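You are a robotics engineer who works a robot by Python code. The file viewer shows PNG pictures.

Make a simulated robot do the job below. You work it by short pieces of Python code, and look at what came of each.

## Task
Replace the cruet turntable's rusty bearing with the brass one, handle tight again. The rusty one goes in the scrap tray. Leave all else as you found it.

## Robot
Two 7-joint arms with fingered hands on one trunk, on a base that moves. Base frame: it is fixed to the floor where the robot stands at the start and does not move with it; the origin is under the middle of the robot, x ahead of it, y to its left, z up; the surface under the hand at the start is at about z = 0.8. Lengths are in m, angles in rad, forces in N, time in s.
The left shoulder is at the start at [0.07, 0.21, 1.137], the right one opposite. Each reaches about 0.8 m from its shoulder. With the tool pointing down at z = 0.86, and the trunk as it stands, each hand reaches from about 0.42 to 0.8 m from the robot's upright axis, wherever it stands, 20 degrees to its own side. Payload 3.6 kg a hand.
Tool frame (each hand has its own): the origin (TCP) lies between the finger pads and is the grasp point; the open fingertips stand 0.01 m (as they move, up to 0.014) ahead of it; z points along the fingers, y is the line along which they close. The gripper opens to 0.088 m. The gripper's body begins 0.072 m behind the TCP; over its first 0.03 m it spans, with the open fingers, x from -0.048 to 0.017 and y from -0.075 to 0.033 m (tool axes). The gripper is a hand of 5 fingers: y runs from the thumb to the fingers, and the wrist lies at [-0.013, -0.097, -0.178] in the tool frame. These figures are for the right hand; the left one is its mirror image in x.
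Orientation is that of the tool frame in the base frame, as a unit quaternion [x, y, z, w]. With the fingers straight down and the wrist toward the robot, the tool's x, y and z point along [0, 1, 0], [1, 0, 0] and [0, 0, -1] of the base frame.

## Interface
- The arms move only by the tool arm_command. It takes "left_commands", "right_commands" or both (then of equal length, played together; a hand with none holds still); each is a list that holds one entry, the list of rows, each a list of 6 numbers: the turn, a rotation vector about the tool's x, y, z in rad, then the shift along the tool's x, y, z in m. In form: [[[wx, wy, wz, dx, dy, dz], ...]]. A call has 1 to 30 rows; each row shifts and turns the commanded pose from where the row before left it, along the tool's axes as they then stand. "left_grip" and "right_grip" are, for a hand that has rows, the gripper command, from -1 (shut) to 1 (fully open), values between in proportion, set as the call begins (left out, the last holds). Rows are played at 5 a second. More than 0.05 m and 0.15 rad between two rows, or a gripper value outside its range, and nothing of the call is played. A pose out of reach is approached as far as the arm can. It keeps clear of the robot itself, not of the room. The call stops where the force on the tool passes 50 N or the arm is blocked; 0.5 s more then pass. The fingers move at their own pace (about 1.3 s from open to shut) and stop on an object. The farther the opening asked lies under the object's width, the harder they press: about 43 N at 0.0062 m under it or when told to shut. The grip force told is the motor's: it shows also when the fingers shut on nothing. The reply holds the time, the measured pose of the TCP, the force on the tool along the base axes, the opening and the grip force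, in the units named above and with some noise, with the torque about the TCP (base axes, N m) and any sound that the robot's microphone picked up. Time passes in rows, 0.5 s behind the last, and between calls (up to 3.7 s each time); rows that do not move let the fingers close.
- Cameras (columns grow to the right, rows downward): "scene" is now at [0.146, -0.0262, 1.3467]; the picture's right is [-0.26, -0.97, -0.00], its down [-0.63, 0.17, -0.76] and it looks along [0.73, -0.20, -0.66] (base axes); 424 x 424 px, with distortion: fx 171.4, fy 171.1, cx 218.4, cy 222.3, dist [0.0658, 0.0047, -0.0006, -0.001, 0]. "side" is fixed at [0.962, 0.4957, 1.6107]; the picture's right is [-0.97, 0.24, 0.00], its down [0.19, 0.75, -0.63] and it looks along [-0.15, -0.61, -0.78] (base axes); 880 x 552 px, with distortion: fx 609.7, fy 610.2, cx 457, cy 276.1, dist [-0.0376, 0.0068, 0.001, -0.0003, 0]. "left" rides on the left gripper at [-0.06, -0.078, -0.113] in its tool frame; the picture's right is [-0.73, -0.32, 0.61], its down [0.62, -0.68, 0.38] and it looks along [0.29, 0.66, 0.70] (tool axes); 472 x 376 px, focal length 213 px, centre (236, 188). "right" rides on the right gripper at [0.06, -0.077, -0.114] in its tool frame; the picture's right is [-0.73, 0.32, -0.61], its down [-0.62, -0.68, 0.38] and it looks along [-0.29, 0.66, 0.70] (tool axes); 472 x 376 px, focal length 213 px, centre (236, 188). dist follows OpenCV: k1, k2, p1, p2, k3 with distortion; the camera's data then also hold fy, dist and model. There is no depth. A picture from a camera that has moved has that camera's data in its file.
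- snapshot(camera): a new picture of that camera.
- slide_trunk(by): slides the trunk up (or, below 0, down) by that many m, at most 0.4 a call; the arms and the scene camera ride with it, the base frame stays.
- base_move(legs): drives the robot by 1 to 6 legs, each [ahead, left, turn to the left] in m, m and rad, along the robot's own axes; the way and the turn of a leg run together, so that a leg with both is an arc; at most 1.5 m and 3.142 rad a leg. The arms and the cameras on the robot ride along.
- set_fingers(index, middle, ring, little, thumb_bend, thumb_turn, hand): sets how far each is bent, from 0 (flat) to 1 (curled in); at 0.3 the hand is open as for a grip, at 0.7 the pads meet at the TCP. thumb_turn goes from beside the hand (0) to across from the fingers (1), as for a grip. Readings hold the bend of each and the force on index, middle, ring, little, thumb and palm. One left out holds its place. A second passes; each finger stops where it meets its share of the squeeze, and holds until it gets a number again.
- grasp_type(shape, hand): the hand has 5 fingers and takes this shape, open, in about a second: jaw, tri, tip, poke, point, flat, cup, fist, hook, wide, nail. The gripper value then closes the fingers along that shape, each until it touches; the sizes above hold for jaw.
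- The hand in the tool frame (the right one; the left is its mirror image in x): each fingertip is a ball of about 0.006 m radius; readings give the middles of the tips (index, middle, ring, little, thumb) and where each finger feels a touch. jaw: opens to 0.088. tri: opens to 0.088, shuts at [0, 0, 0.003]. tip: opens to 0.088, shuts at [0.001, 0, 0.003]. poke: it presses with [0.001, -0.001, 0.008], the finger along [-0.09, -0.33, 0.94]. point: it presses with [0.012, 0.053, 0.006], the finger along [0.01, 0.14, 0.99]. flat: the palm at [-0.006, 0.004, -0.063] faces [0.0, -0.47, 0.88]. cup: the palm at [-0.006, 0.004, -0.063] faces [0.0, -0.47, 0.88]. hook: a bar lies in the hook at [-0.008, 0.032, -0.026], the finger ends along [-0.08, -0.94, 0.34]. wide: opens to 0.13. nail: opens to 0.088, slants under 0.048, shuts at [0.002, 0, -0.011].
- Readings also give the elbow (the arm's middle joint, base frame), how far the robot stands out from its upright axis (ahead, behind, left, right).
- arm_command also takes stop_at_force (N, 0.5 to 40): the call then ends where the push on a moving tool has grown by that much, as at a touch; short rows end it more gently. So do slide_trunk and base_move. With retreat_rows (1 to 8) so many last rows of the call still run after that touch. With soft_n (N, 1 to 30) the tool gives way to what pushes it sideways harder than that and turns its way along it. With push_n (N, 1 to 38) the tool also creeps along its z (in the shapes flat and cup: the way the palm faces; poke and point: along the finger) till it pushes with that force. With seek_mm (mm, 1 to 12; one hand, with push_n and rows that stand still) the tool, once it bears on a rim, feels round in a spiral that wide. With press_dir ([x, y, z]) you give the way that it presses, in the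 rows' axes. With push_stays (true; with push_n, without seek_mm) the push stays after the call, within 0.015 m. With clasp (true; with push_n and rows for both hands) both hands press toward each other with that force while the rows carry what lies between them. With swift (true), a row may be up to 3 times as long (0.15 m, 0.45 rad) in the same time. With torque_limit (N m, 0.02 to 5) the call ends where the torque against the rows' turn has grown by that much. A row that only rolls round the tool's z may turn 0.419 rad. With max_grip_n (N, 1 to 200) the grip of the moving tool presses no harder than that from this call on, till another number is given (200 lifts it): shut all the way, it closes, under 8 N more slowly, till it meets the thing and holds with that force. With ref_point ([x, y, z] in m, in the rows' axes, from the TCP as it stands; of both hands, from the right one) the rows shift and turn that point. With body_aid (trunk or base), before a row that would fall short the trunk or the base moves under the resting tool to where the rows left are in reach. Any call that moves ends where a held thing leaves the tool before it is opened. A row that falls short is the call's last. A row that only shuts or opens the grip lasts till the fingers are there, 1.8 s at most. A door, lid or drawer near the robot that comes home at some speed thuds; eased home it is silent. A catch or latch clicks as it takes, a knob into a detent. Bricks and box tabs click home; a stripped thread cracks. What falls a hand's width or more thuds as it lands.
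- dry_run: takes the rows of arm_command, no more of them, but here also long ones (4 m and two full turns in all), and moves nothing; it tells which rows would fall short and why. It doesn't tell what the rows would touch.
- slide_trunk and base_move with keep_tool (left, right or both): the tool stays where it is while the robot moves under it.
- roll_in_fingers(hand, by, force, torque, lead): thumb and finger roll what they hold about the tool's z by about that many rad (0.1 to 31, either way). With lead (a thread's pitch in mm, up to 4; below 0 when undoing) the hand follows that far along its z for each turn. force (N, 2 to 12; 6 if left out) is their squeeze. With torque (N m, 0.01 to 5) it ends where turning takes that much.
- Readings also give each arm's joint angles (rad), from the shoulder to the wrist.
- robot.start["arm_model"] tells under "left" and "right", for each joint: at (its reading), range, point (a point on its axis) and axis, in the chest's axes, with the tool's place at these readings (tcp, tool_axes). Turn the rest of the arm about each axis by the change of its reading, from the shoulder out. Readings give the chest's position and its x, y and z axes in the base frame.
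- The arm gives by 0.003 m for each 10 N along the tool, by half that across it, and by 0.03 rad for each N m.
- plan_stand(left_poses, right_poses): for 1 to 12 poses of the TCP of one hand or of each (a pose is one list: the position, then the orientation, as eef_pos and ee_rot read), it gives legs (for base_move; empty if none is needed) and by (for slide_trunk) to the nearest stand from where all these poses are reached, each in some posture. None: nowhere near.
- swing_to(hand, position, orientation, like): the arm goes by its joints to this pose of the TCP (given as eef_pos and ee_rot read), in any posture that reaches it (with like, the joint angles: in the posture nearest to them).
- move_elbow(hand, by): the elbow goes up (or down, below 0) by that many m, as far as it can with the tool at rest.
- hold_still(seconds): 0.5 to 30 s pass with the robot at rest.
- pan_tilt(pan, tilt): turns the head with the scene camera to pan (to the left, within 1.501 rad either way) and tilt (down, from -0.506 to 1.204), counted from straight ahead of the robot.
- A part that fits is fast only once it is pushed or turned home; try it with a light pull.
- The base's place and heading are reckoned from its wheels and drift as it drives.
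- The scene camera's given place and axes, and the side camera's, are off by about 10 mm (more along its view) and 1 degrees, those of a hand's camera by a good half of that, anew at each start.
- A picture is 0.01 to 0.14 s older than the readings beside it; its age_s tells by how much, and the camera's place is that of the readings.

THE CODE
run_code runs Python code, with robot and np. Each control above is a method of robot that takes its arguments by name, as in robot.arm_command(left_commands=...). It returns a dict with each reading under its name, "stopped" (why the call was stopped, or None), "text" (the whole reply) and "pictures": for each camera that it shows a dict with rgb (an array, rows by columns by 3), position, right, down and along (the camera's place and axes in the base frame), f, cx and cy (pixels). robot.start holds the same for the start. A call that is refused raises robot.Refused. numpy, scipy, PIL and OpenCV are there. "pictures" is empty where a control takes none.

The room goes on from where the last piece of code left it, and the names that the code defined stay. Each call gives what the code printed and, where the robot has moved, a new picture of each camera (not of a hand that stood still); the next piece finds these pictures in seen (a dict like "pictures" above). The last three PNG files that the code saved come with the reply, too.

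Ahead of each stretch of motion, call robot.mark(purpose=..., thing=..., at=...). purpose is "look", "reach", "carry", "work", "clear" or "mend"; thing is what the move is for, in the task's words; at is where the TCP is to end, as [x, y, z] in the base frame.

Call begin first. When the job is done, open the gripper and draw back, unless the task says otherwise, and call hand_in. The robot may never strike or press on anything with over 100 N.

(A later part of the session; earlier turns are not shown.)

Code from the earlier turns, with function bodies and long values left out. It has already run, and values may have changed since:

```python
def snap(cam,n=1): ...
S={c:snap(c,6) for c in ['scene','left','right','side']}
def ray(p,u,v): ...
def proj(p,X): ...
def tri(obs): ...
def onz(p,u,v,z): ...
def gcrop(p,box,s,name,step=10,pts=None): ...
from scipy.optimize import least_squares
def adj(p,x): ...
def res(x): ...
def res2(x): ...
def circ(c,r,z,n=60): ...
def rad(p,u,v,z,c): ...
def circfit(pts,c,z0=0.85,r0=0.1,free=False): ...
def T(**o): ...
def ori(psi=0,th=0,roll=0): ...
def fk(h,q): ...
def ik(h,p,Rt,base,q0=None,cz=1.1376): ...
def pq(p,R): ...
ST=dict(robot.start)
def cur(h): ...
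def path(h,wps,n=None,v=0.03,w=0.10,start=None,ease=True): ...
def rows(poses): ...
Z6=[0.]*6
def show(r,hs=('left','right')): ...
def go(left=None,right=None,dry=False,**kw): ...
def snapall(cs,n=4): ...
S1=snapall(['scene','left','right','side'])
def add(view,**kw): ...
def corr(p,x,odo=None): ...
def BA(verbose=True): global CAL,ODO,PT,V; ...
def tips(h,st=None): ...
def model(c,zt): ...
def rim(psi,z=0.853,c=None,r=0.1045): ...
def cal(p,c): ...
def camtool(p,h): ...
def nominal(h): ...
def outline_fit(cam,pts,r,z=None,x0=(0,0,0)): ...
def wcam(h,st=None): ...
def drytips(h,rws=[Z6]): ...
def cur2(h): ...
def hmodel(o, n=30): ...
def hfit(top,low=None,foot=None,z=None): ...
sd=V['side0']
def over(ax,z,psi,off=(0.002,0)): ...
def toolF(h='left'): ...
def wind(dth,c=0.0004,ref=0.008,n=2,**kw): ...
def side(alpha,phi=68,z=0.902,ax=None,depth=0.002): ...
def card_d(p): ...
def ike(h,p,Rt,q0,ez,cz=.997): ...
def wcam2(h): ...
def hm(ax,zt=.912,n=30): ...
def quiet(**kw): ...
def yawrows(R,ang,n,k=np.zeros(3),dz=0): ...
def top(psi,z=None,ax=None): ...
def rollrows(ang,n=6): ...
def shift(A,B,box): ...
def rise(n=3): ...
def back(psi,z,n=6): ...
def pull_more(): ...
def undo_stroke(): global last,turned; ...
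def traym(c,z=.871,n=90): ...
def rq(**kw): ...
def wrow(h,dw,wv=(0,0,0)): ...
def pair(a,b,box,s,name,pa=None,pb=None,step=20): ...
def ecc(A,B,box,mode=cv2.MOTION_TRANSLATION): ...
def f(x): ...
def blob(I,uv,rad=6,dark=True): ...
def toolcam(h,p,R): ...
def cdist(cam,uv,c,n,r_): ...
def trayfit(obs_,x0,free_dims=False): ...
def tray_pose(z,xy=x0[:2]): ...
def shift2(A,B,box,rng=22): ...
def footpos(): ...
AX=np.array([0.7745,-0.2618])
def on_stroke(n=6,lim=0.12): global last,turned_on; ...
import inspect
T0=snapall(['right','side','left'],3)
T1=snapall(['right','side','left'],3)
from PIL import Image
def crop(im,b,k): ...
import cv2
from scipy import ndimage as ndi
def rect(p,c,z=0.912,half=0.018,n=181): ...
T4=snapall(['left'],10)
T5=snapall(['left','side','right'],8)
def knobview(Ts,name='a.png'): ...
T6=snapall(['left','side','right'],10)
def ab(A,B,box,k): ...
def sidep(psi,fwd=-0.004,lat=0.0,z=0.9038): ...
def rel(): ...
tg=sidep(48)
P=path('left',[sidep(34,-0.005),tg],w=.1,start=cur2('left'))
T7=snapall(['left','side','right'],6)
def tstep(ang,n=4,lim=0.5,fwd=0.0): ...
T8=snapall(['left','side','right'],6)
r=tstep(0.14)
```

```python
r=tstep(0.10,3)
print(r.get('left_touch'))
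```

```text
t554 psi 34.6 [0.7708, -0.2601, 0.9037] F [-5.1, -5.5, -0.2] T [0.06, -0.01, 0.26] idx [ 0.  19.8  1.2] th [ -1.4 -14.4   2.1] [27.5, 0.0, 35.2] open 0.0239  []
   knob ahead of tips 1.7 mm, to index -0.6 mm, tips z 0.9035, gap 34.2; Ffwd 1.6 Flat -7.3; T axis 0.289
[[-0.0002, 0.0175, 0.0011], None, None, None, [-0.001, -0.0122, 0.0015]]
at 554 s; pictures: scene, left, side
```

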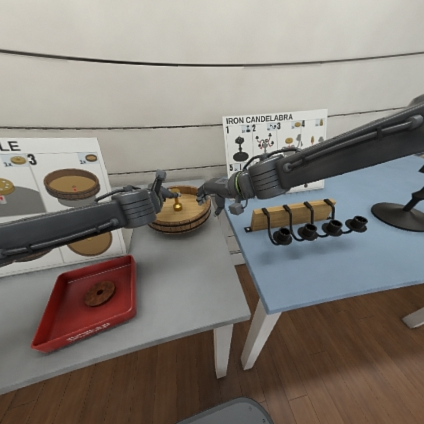

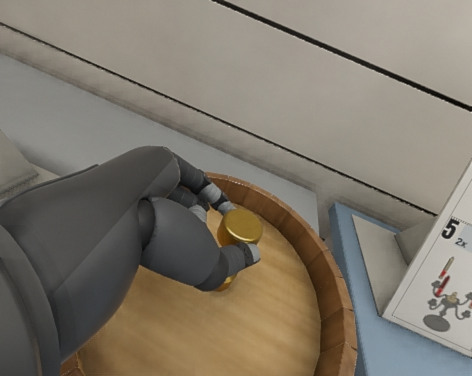

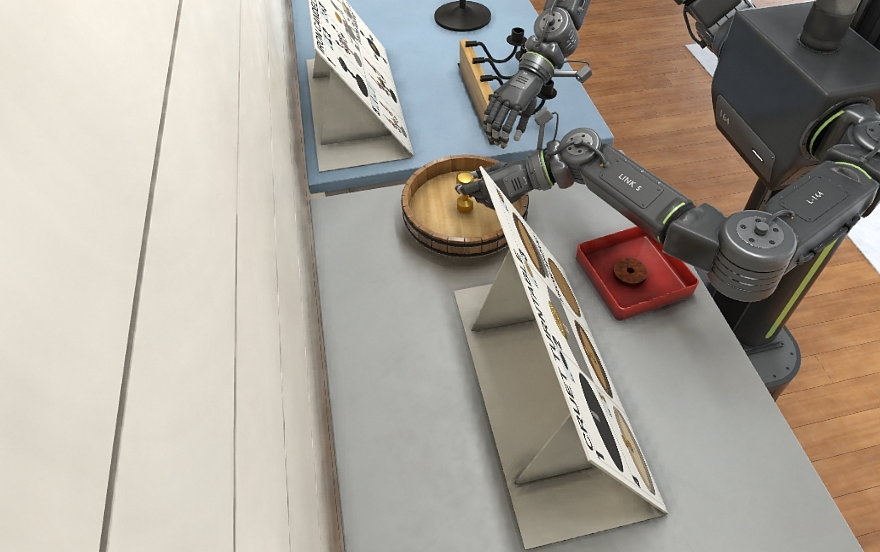

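```python
r=tstep(0.09,3,lim=0.2)
print(r.get('left_touch'))
T9=snapall(['left','side','right'],6)
Image.fromarray(ab(T8['side']['rgb'],T9['side']['rgb'],(395,145,535,265),4)).save('a.png')
```

```text
t555 psi 29.6 [0.7708, -0.2599, 0.9039] F [-3.5, -3.7, -0.1] T [0.05, -0.05, 0.26] idx [ 0.  19.8  1.2] th [ -1.4 -14.4   2.1] [27.9, 0.1, 34.5] open 0.0239  []
   knob ahead of tips 1.7 mm, to index -0.4 mm, tips z 0.9037, gap 34.2; Ffwd 1.5 Flat -4.9; T axis 0.280
[[0.0006, 0.0171, 0.0011], None, None, None, [-0.0013, -0.0121, 0.0008]]
at 555 s; pictures: scene, left, side, a.png
```

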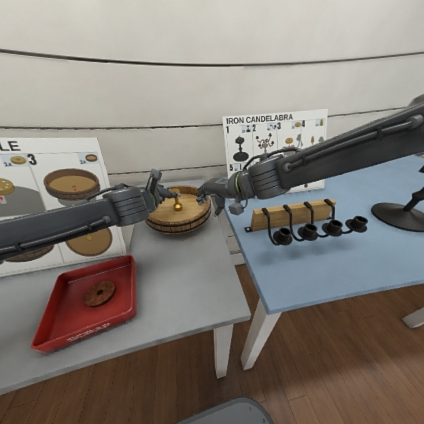

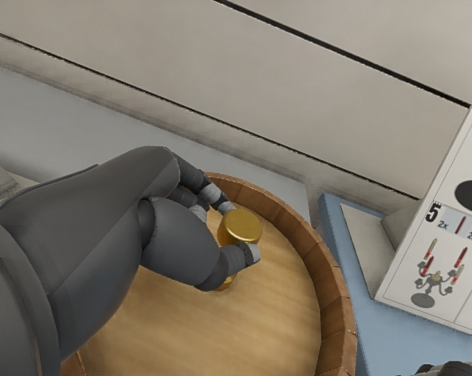

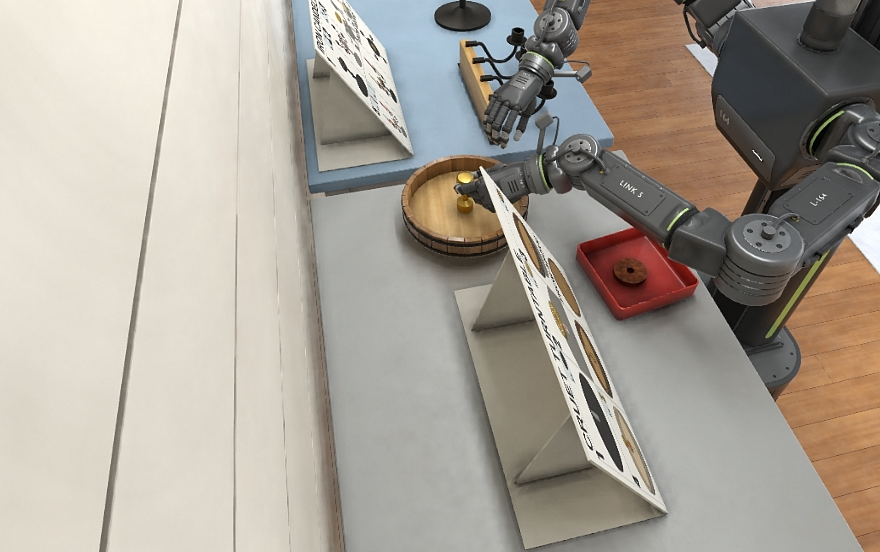

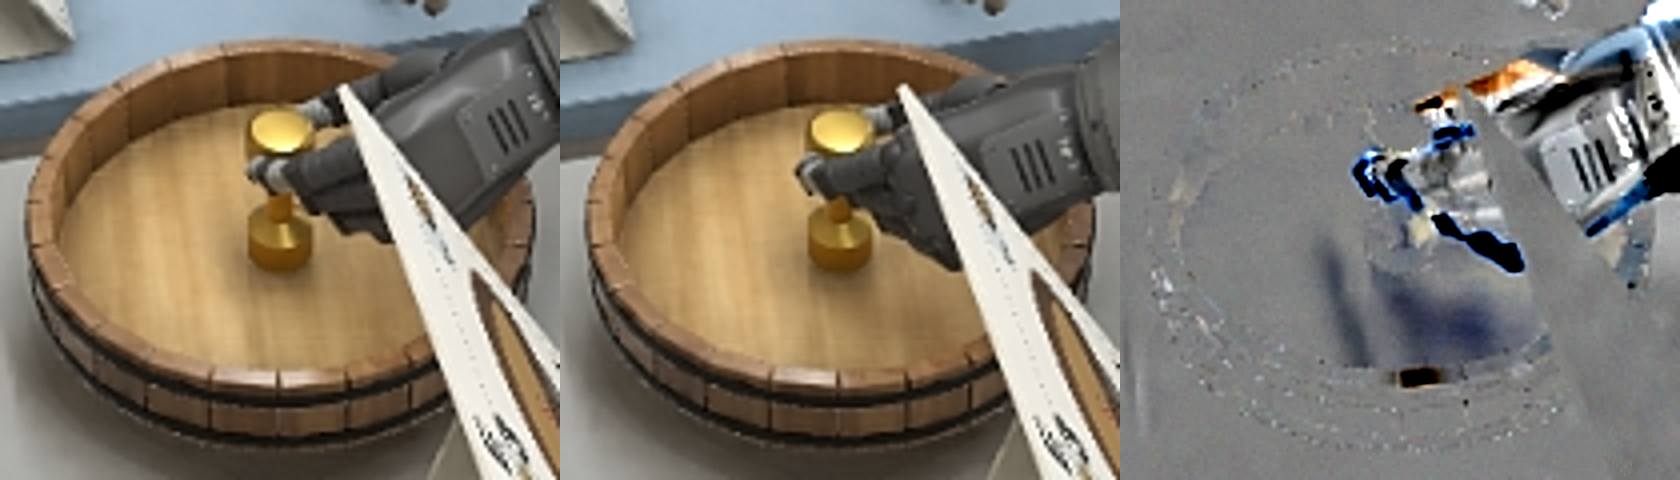

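```python
def tavg(n=4):
    v=[]
    for i in range(n):
        r=robot.hold_still(seconds=0.5);ST.update({k:x for k,x in r.items() if k!='pictures'})
        p=np.array(r['left_eef_pos']);F=r['left_contact_force'];rr=AX-p[:2]
        v.append(r['left_torque'][2]-(rr[0]*F[1]-rr[1]*F[0]))
    print('   T axis at rest',np.round(v,3),'mean %.3f'%np.mean(v));rel()
r=tstep(0.13,4,lim=0.2)
print(r.get('left_touch'))
tavg(3)
T10=snapall(['left','side','right'],6)
Image.fromarray(ab(T9['side']['rgb'],T10['side']['rgb'],(395,145,535,265),4)).save('a.png')
Image.fromarray(ab(T9['left']['rgb'],T10['left']['rgb'],(195,190,285,290),6)).save('b.png')
```

```text
t557 psi 21.8 [0.7711, -0.2598, 0.904] F [-6.0, -1.3, -0.1] T [0.02, 0.03, 0.21] idx [ 0.  19.8  1.2] th [ -1.4 -14.4   2.1] [27.7, 0.1, 31.7] open 0.0239  []
   knob ahead of tips 1.3 mm, to index -0.3 mm, tips z 0.9038, gap 34.2; Ffwd -1.0 Flat -6.1; T axis 0.226
[[-0.0006, 0.017, 0.0016], None, None, None, [-0.0008, -0.0121, 0.0024]]
   T axis at rest [0.257 0.218 0.217] mean 0.231
   knob ahead of tips 2.0 mm, to index 0.2 mm, tips z 0.9032, gap 34.9; Ffwd -1.2 Flat -6.3; T axis 0.217
at 558 s; pictures: scene, left, side, a.png, b.png
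```

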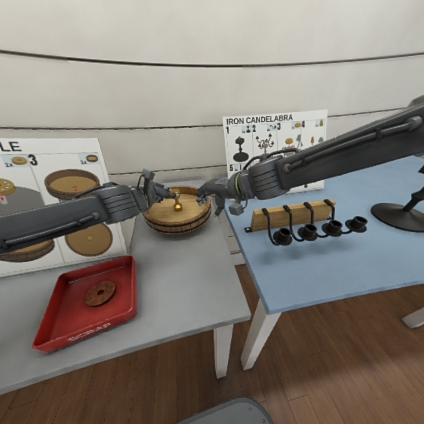

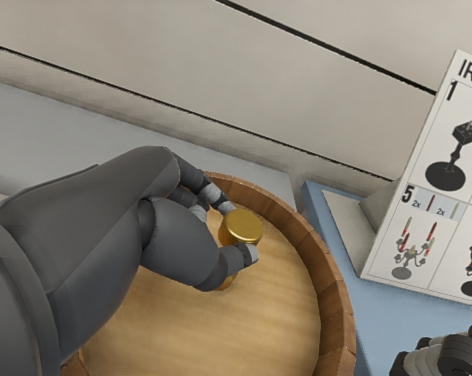

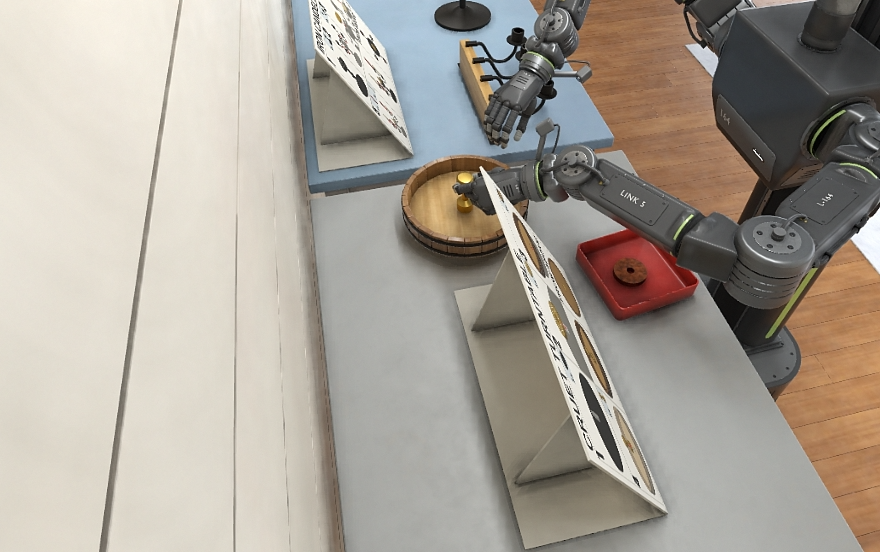

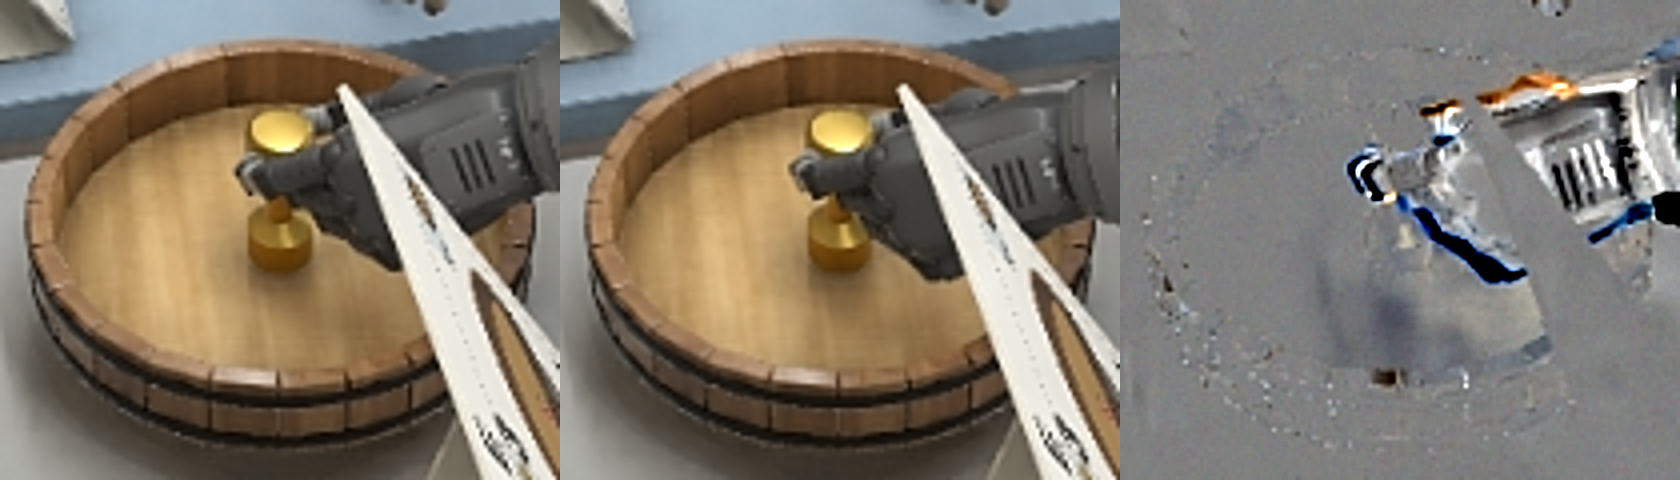

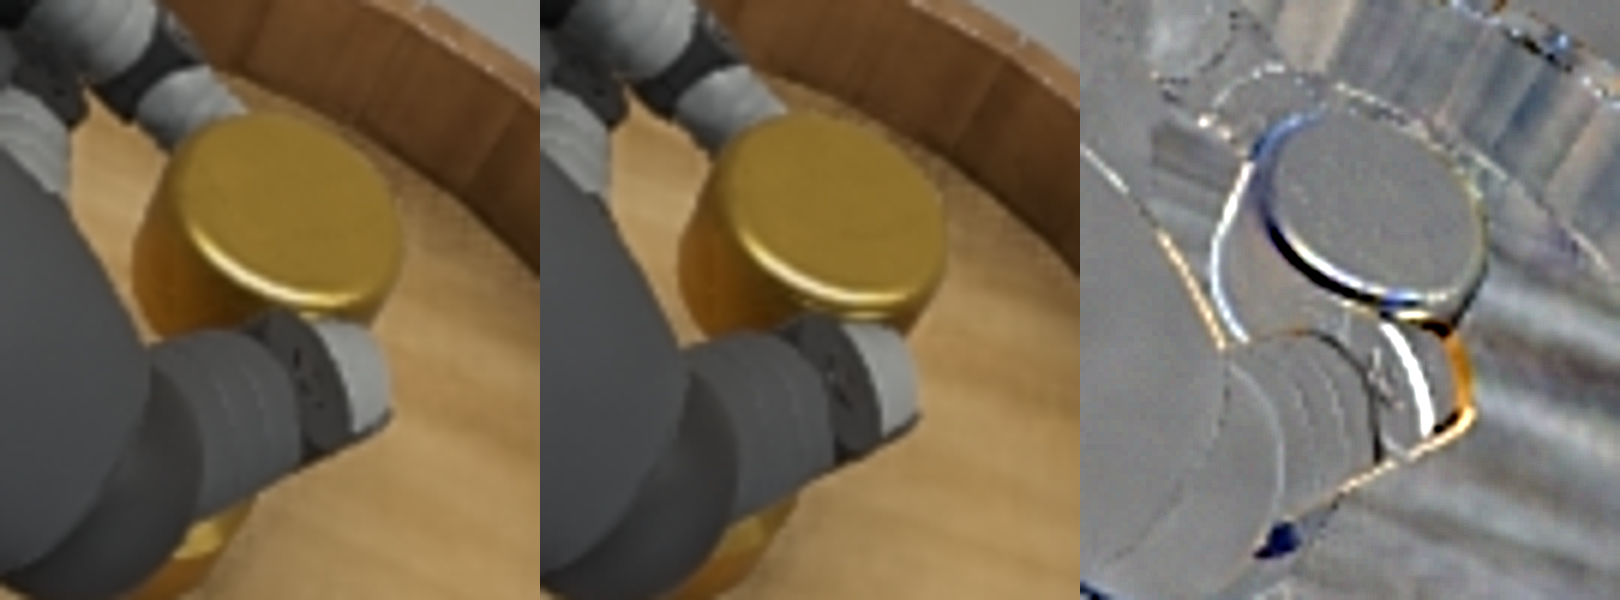

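```python
def ktop(T):
    p=T['left'];c=AX.copy()+np.array([-.002,-.002])
    # centre by the outline of the flat top (colour), then rectify again
    for it in range(3):
        im=rect(p,c,half=.02,n=201)
        ref=im[90:110,90:110].reshape(-1,3).mean(0)
        ch=im/im.sum(2,keepdims=True);d=np.linalg.norm(ch-ref/ref.sum(),axis=2)
        br=im.sum(2)/ref.sum()
        m=(d<.022)&(br>.88)&(br<1.15)
        m=ndi.binary_opening(m,iterations=3);lab,n=ndi.label(m);m=ndi.binary_fill_holes(lab==lab[100,100])
        dt=ndi.distance_transform_edt(m);dt=ndi.gaussian_filter(dt,2);yy,xx=np.unravel_index(dt.argmax(),dt.shape)
        c=c+np.array([xx-100,100-yy])*.0002
    im=rect(p,c,half=.014,n=141)
    g=im.mean(2);Y,X=np.mgrid[-70:71,-70:71];M=(np.hypot(X,Y)<52).astype(float)
    lo=ndi.gaussian_filter(g*M,7)/np.maximum(ndi.gaussian_filter(M,7),1e-6)
    return (g-lo)*M,c,dt.max()*.2
T10b=snapall(['left'],16)
names=dict(T0=T0,T1=T1,T4=T4,T5=T5,T6=T6,T7=T7,T8=T8,T9=T9,T10=T10b)
K={k:ktop(v) for k,v in names.items()}
for k in K: print(k,np.round(K[k][1],4),round(K[k][2],1))
tiles=[np.clip(128+K[k][0]*35,0,255) for k in K]+[np.zeros((141,141))]
Image.fromarray(np.vstack([np.hstack(tiles[:5]),np.hstack(tiles[5:])]).astype(np.uint8)).resize((141*5*5//2,141*5),Image.BICUBIC).save('a.png')
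def rc(a,b):
    out=[]
    for ang in range(-50,51,2):
        br=ndi.rotate(a,ang,reshape=False,order=1)
        t=br[35:106,35:106].astype(np.float32);s=b[25:116,25:116].astype(np.float32)
        out.append(cv2.matchTemplate(s,t,cv2.TM_CCOEFF_NORMED).max())
    o=np.array(out);return -50+2*o.argmax(),round(float(o.max()),2),round(float(np.median(o)),2),round(float(o[25]),2)
for a,b in [('T0','T7'),('T0','T1'),('T7','T8'),('T8','T9'),('T8','T10'),('T9','T10'),('T1','T4'),('T4','T5'),('T5','T6'),('T6','T7'),('T6','T9')]:
    print(a,b,rc(K[a][0],K[b][0]))
```

```text
T0 [ 0.7725 -0.2644] 11.2
T1 [ 0.7737 -0.2648] 10.7
T4 [ 0.7723 -0.263 ] 9.8
T5 [ 0.7709 -0.2642] 10.2
T6 [ 0.7727 -0.2648] 10.8
T7 [ 0.7739 -0.2656] 11.2
T8 [ 0.7705 -0.266 ] 11.1
T9 [ 0.7709 -0.2632] 10.9
T10 [ 0.7713 -0.265 ] 11.0
T0 T7 (np.int64(-2), 0.56, 0.21, 0.55)
T0 T1 (np.int64(-4), 0.35, 0.21, 0.33)
T7 T8 (np.int64(0), 0.47, 0.17, 0.47)
T8 T9 (np.int64(-18), 0.38, 0.19, 0.17)
T8 T10 (np.int64(-28), 0.41, 0.18, 0.12)
T9 T10 (np.int64(-8), 0.67, 0.16, 0.39)
T1 T4 (np.int64(-14), 0.48, 0.23, 0.28)
T4 T5 (np.int64(-6), 0.49, 0.23, 0.35)
T5 T6 (np.int64(8), 0.36, 0.19, 0.32)
T6 T7 (np.int64(10), 0.39, 0.21, 0.26)
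T6 T9 (np.int64(0), 0.33, 0.2, 0.33)
at 558 s; pictures: a.png
```

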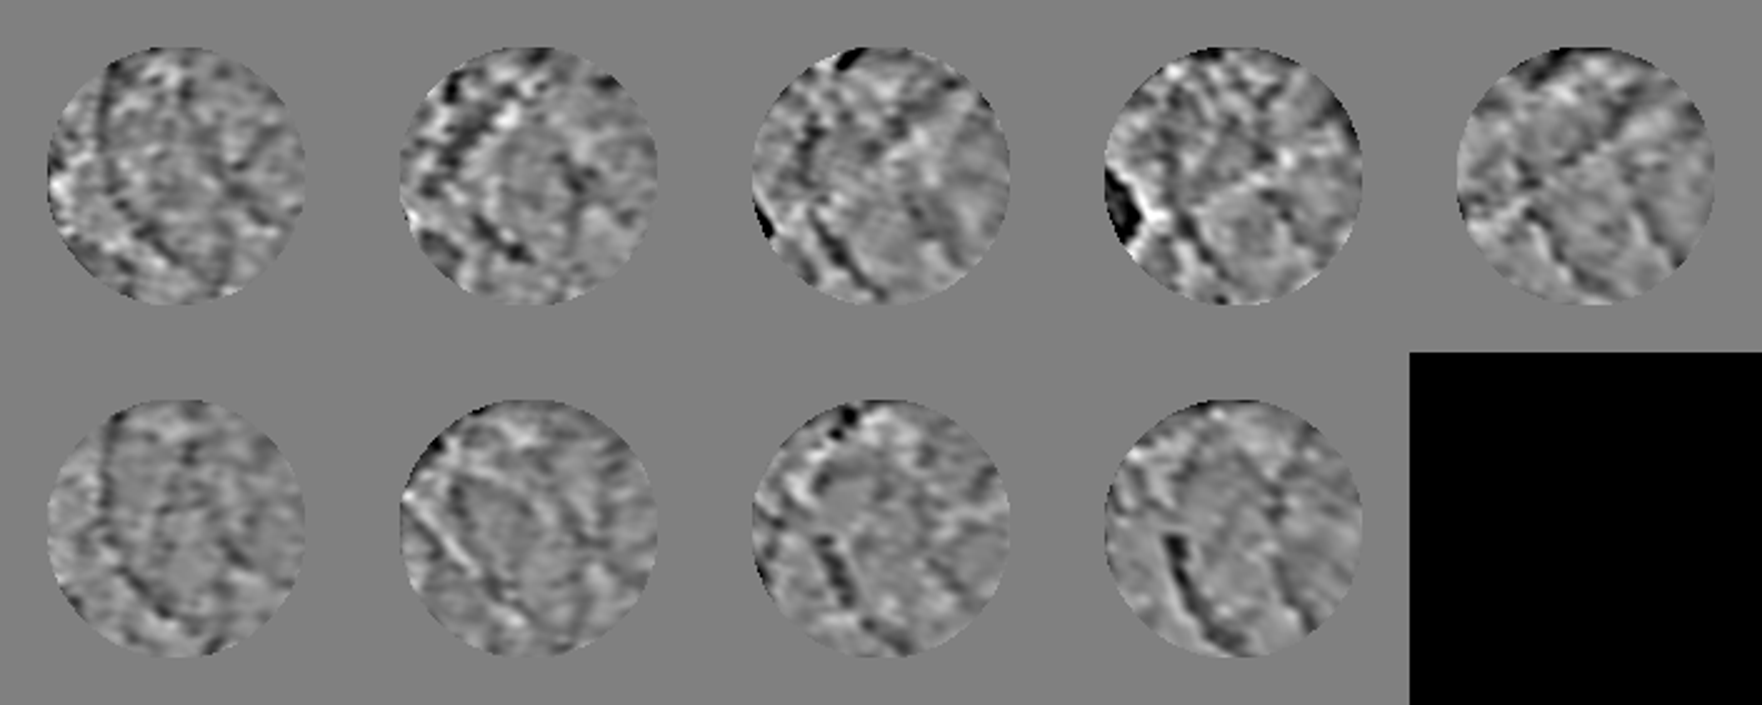

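```python
def tnow(r):
    p=np.array(r['left_eef_pos']);F=r['left_contact_force'];rr=AX-p[:2]
    return r['left_torque'][2]-(rr[0]*F[1]-rr[1]*F[0])
for g in (28,18):
    r=quiet(left_commands=[[Z6,Z6]],left_grip=-1,max_grip_n=g);rel()
    v=[tnow(r)]
    for i in range(2):
        r=robot.hold_still(seconds=0.5);ST.update({k:x for k,x in r.items() if k!='pictures'});v.append(tnow(r))
    N=r['left_finger forces'][0]+r['left_finger forces'][4]
    print(g,np.round(v,3),'N',N,'ratio %.2f'%(np.mean(v)/N/0.0145))
    if np.hypot(*r['left_contact_force'][:2])>11: break
```

```text
t559 psi 22.0 [0.7708, -0.2577, 0.9049] F [-3.1, 0.9, 0.3] T [0.0, 0.06, 0.21] idx [ 0.8 18.3  1.7] th [  1.4 -15.9   2.4] [23.6, 0.1, 25.4] open 0.0224  []
   knob ahead of tips 4.0 mm, to index 0.7 mm, tips z 0.9029, gap 34.2; Ffwd -2.0 Flat -2.5; T axis 0.219
28 [0.219 0.267 0.263] N 50.2 ratio 0.34
t561 psi 21.9 [0.7722, -0.2561, 0.9048] F [0.6, 1.7, -0.5] T [-0.02, 0.08, 0.19] idx [ 0.2 16.6  3.3] th [  0.8 -18.3   3. ] [19.4, 0.0, 17.4] open 0.0205  []
   knob ahead of tips 3.7 mm, to index 0.9 mm, tips z 0.9028, gap 34.9; Ffwd -1.4 Flat 1.2; T axis 0.183
18 [0.183 0.181 0.208] N 35.7 ratio 0.37
at 562 s; pictures: scene, left, side
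```

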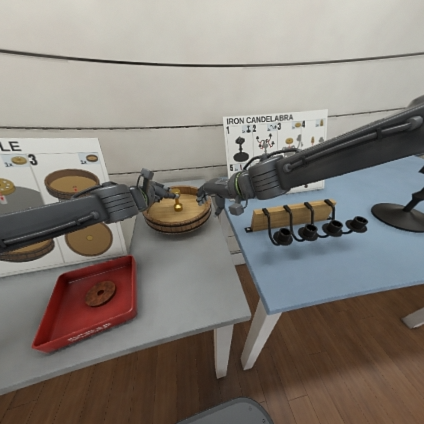

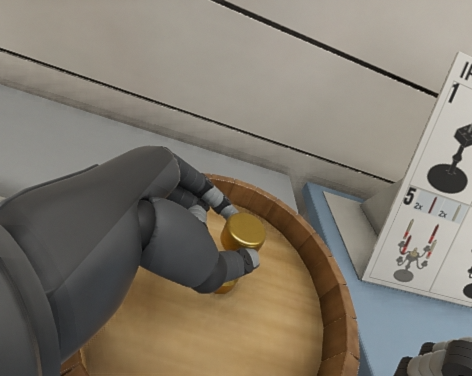

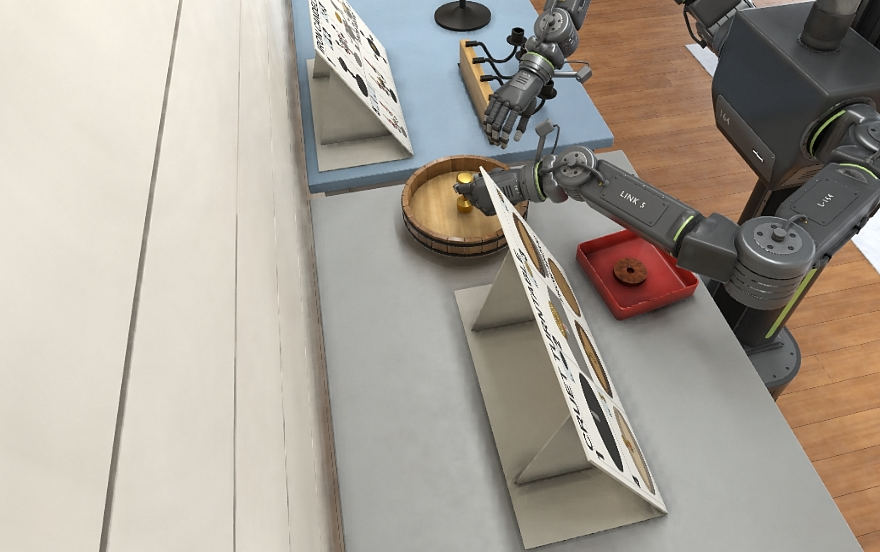

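```python
tg=sidep(48,-0.004,z=0.9046)
P=path('left',[tg],w=.11,start=cur2('left'))
robot.mark(purpose='work',thing='handle',at=[float(v) for v in tg[0]])
r=quiet(left_commands=[[Z6]+rows(P)],left_grip=0.0);rel()
if not r['stopped'] and np.hypot(*r['left_contact_force'][:2])<3:
    r=quiet(left_commands=[[Z6,Z6,Z6]],left_grip=-1,max_grip_n=40);rel()
```

```text
t565 psi 47.5 [0.7703, -0.2585, 0.9041] F [-0.4, -0.1, 0.1] T [0.01, -0.04, 0.01] idx [-0.3 28.6  2.2] th [  0.5 -29.5   3.3] [0.0, 0.0, 0.1] open 0.0438  []
   knob ahead of tips 3.0 mm, to index 0.8 mm, tips z 0.9026, gap 58.1; Ffwd -0.2 Flat -0.3; T axis 0.012
t567 psi 47.4 [0.7695, -0.263, 0.9039] F [-2.9, -6.0, -0.9] T [0.0, 0.0, 0.03] idx [ 1.1 20.6  3.1] th [ -0.6 -14.3   1.6] [27.1, 0.0, 33.7] open 0.0245  []
   knob ahead of tips 1.0 mm, to index 1.1 mm, tips z 0.9025, gap 35.0; Ffwd 1.9 Flat -6.4; T axis 0.057
at 567 s; pictures: scene, left, side
```

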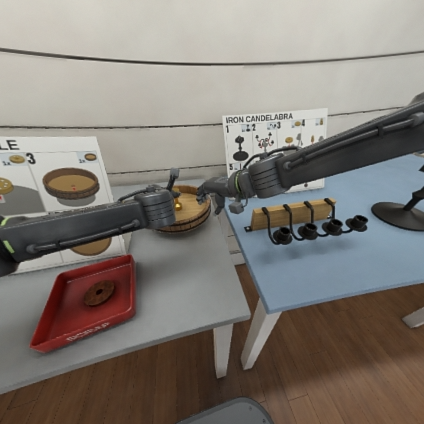

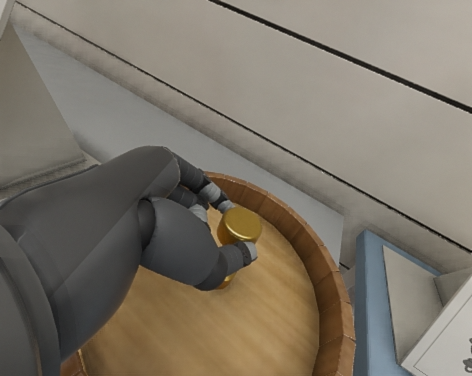

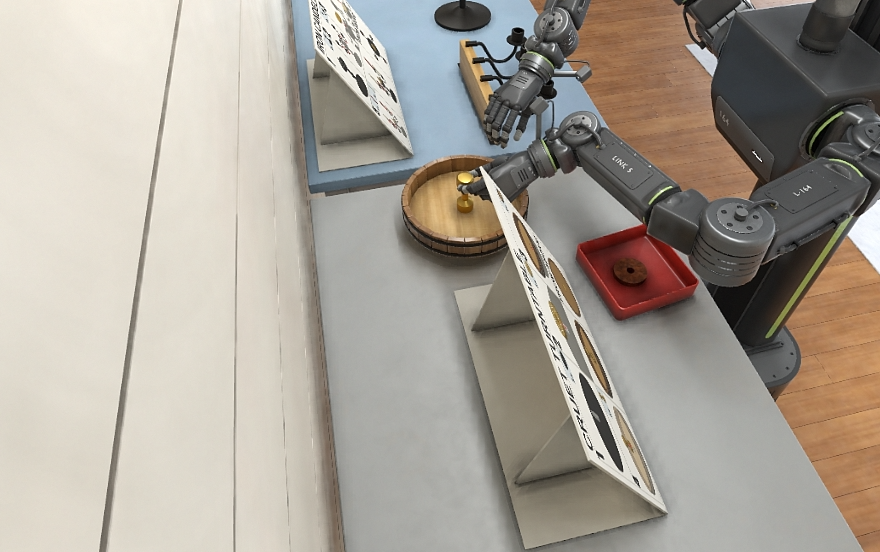

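```python
T11=snapall(['left','side','right'],4)
r=tstep(0.22,6,lim=0.40)
print(r.get('left_touch'))
```

```text
t569 psi 35.5 [0.7695, -0.26, 0.9022] F [-4.8, -1.9, -0.7] T [0.07, -0.04, 0.31] idx [-0.8 19.4  1.3] th [ -2.4 -14.3   1.9] [29.4, 0.0, 31.9] open 0.0242  []
   knob ahead of tips 2.2 mm, to index 0.5 mm, tips z 0.9028, gap 33.7; Ffwd -1.2 Flat -5.0; T axis 0.328
[[0.0, 0.0179, 0.0015], None, None, None, [-0.0022, -0.0114, 0.0021]]
at 569 s; pictures: scene, left, side
```

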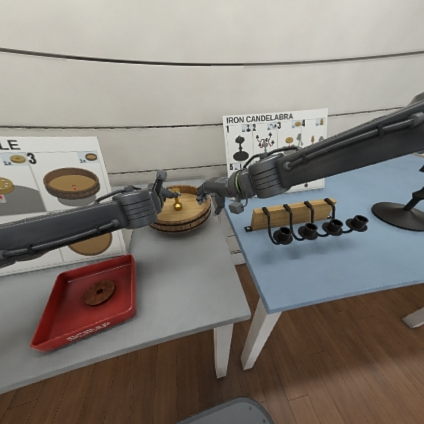

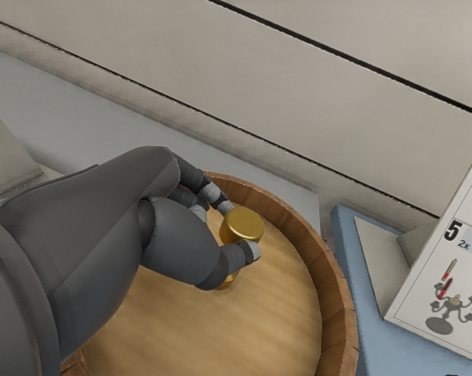

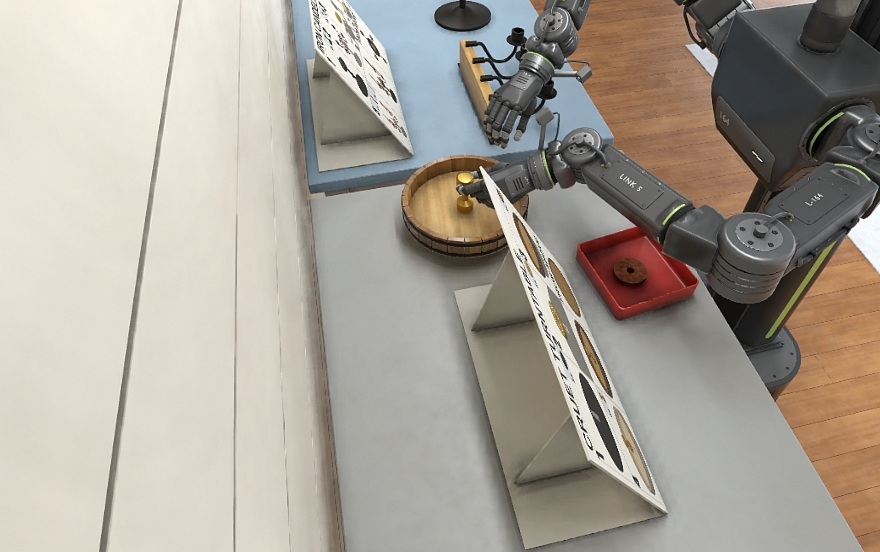

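```python
r=tstep(0.11,4,lim=0.15)
print(r.get('left_touch'))
T12=snapall(['left','side','right'],6)
Image.fromarray(ab(T11['side']['rgb'],T12['side']['rgb'],(395,145,535,265),4)).save('a.png')
```

```text
t570 psi 29.1 [0.7685, -0.2577, 0.9043] F [-7.9, 0.4, -0.1] T [-0.04, 0.09, 0.15] idx [-0.8 19.4  1.3] th [  0.4 -13.9   0.8] [25.4, 0.0, 29.5] open 0.0237  []
   knob ahead of tips 5.5 mm, to index 0.5 mm, tips z 0.9040, gap 33.3; Ffwd -4.2 Flat -6.7; T axis 0.180
[[0.0002, 0.0177, 0.0019], None, None, None, [-0.0017, -0.0109, 0.002]]
at 570 s; pictures: scene, left, side, a.png
```

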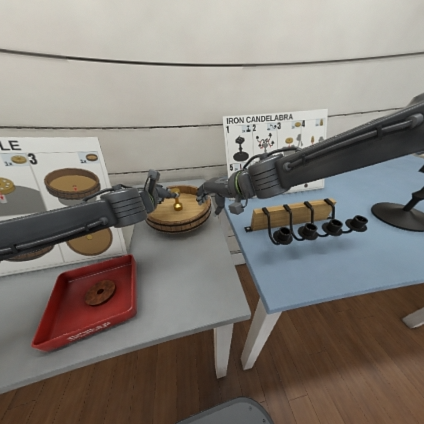

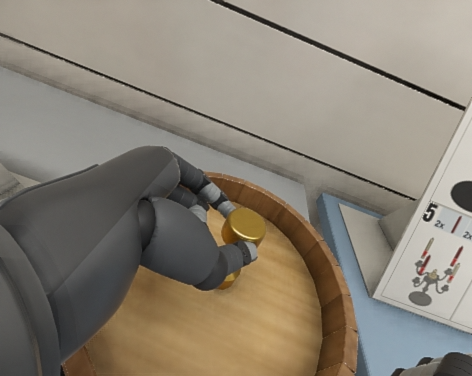

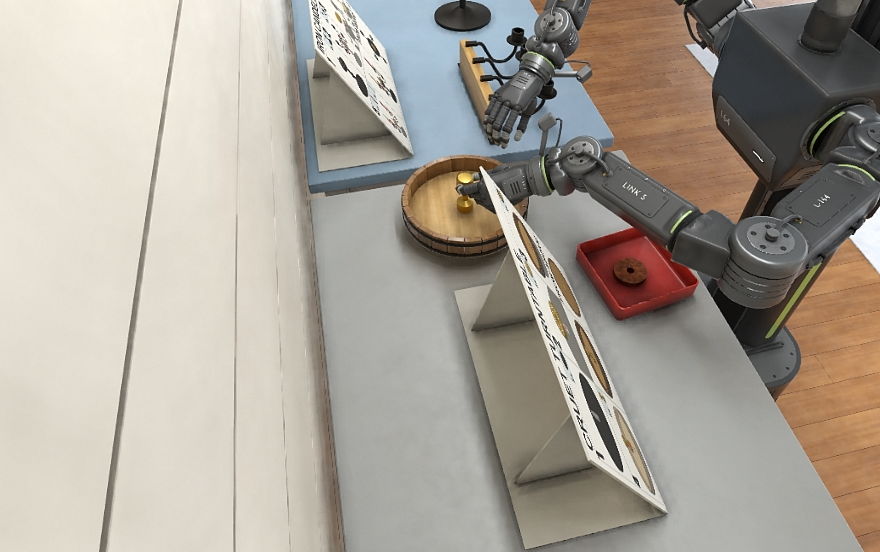

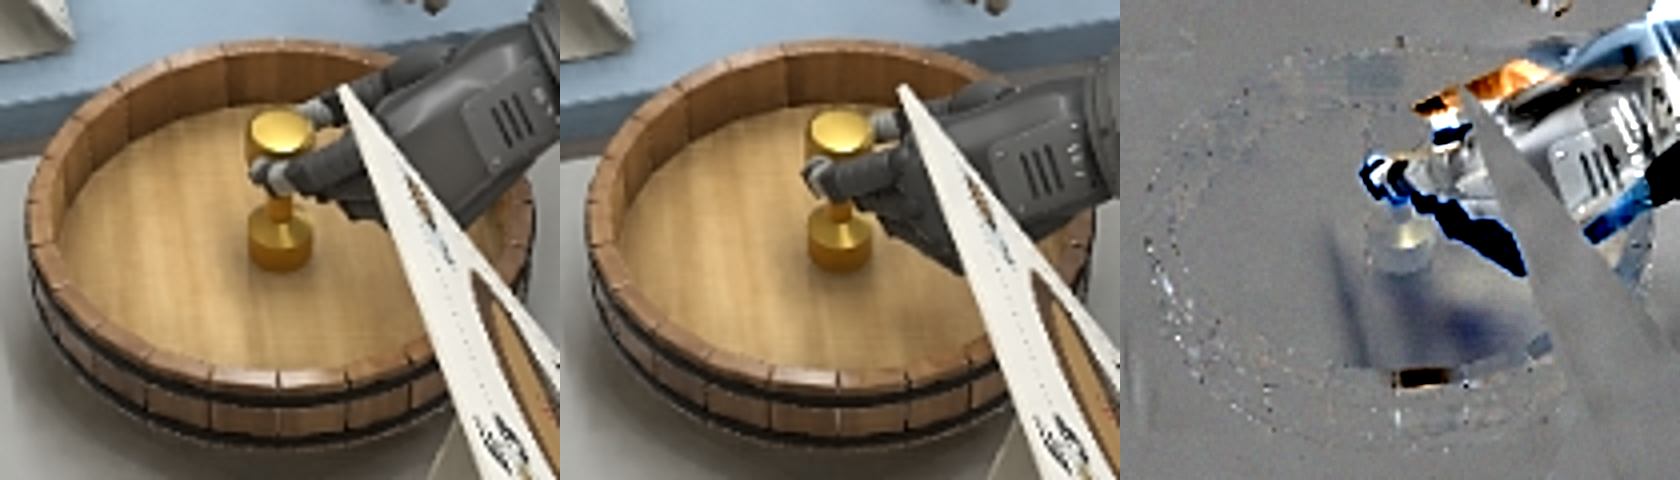

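```python
robot.mark(purpose='clear',thing='handle',at=[float(v) for v in cur('left')[0]])
r=quiet(left_commands=[[Z6]],left_grip=0.1);rel()
T13=snapall(['side','right'],12)
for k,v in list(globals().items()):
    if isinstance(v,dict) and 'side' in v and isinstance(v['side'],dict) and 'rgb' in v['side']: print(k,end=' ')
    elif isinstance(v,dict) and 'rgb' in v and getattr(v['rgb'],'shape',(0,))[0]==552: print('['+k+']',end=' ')
print();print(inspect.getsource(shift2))
S00=robot.start['pictures']['side']['rgb']
Image.fromarray(np.hstack([crop(S00,(390,140,540,270),6),crop(T13['side']['rgb'],(390,140,540,270),6)])).save('a.png')
```

```text
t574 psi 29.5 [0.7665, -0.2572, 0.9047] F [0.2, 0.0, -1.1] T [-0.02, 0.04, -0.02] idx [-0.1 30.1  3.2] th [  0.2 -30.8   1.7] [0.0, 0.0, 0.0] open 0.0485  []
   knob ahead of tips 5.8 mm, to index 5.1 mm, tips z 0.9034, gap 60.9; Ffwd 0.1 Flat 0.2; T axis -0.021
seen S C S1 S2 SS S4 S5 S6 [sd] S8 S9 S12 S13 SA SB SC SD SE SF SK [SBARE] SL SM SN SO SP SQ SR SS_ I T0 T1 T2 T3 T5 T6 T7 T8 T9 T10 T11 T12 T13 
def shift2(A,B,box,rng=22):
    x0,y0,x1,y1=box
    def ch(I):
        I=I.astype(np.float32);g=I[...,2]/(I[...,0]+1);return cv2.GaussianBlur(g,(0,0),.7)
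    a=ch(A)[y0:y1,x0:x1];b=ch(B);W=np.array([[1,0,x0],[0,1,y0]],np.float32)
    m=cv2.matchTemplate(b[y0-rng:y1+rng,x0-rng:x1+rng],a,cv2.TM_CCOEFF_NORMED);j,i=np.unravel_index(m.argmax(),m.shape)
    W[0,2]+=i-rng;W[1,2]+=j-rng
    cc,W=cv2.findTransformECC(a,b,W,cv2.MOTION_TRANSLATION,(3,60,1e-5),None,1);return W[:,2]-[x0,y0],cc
at 574 s; pictures: scene, left, side, a.png
```

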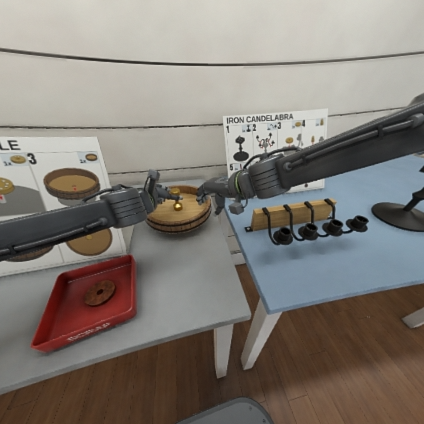

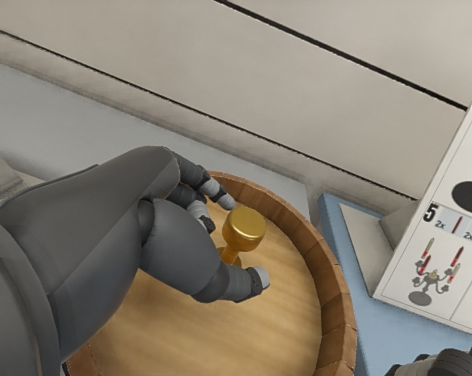

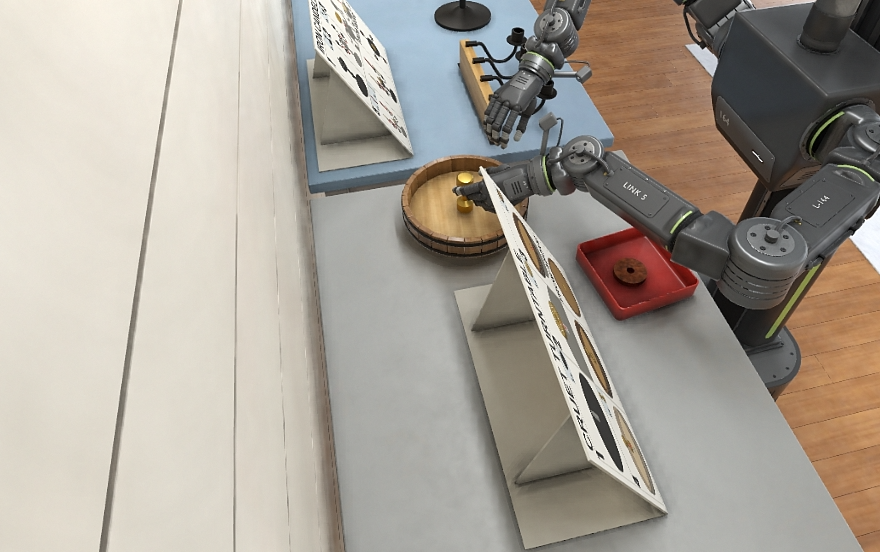

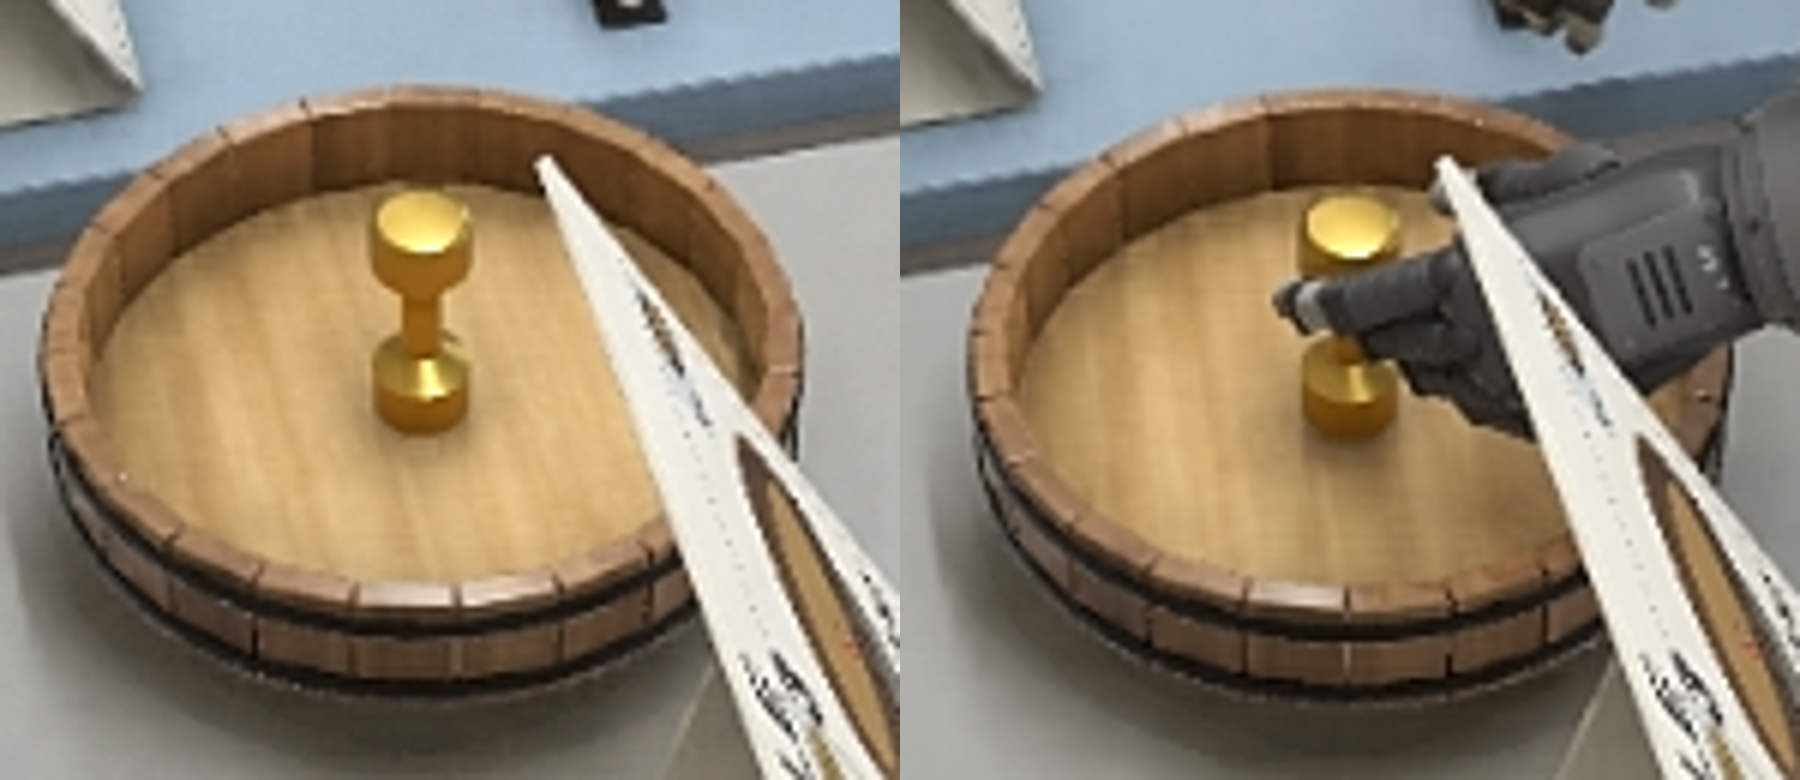

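```python
def vshift(A,B,box,dx=None,ch=lambda I:I.mean(2)):
    x0,y0,x1,y1=box
    a=cv2.GaussianBlur(ch(A.astype(np.float32)),(0,0),.7);b=cv2.GaussianBlur(ch(B.astype(np.float32)),(0,0),.7)
    Y,X=np.mgrid[y0:y1,x0:x1].astype(float);ta=a[y0:y1,x0:x1];ta=(ta-ta.mean())/ta.std()
    def res(q):
        d=(q[0],q[1]) if dx is None else (dx,q[0])
        t=ndi.map_coordinates(b,[Y+d[1],X+d[0]],order=3);return ((t-t.mean())/t.std()-ta).ravel()
    s=least_squares(res,[4.7,.6] if dx is None else [.6],diff_step=1e-2);return np.round(s.x,2),round(float(1-np.mean(s.fun**2)/2),3)
chB=lambda I:I[...,2]/(I[...,0]+1)
chL=lambda I:I.mean(2)
print('px per mm up',proj(sd,np.r_[AX,.9])[0]-proj(sd,np.r_[AX,.899])[0])
for nm,A in (('start',S00),('S',S['side']['rgb']),('S1',S1['side']['rgb'])):
  for nb,B in (('T13',T13['side']['rgb']),('T11',T11['side']['rgb'])):
    print(nm,nb)
    print('  back rim',vshift(A,B,(440,151,470,158),4.75,chB),' floor edge',vshift(A,B,(425,170,445,179),4.75),' front bands',vshift(A,B,(435,241,485,257),4.75),' left rim',vshift(A,B,(393,185,400,205),None,chB))
    print('  knob top',vshift(A,B,(450,169,470,178),None,chB),' knob shine',vshift(A,B,(452,171,468,183)),' foot bottom',vshift(A,B,(450,205,470,216),None,chB))
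```

```text
px per mm up [-0.0024 -0.4357]
start T13
  back rim (array([0.34]), 0.996)  floor edge (array([0.26]), 0.983)  front bands (array([0.55]), 0.943)  left rim (array([ 4.75, -0.27]), 0.997)
  knob top (array([4.88, 0.46]), 0.931)  knob shine (array([4.81, 0.69]), 0.99)  foot bottom (array([4.63, 0.75]), 0.988)
start T11
  back rim (array([0.36]), 0.995)  floor edge (array([0.23]), 0.982)  front bands (array([0.59]), 0.942)  left rim (array([ 4.8 , -0.39]), 0.996)
  knob top (array([0.4 , 0.36]), 0.719)  knob shine (array([4.78, 0.68]), 0.967)  foot bottom (array([4.8 , 0.65]), 0.99)
S T13
  back rim (array([0.34]), 0.996)  floor edge (array([0.25]), 0.983)  front bands (array([0.55]), 0.943)  left rim (array([ 4.74, -0.25]), 0.996)
  knob top (array([4.91, 0.44]), 0.938)  knob shine (array([4.81, 0.69]), 0.99)  foot bottom (array([4.66, 0.74]), 0.988)
S T11
  back rim (array([0.35]), 0.996)  floor edge (array([0.23]), 0.983)  front bands (array([0.59]), 0.942)  left rim (array([ 4.8 , -0.38]), 0.995)
  knob top (array([0.43, 0.35]), 0.722)  knob shine (array([4.78, 0.67]), 0.968)  foot bottom (array([4.82, 0.64]), 0.99)
S1 T13
  back rim (array([0.33]), 0.995)  floor edge (array([0.2]), 0.986)  front bands (array([0.54]), 0.946)  left rim (array([ 4.75, -0.29]), 0.996)
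  knob top (array([4.99, 0.32]), 0.914)  knob shine (array([4.81, 0.67]), 0.985)  foot bottom (array([4.62, 0.74]), 0.991)
S1 T11
  back rim (array([0.35]), 0.994)  floor edge (array([0.18]), 0.984)  front bands (array([0.58]), 0.944)  left rim (array([ 4.8 , -0.42]), 0.995)
  knob top (array([0.32, 0.12]), 0.736)  knob shine (array([4.77, 0.66]), 0.961)  foot bottom (array([4.79, 0.64]), 0.992)
at 574 s; pictures: none, as the robot has not moved
```

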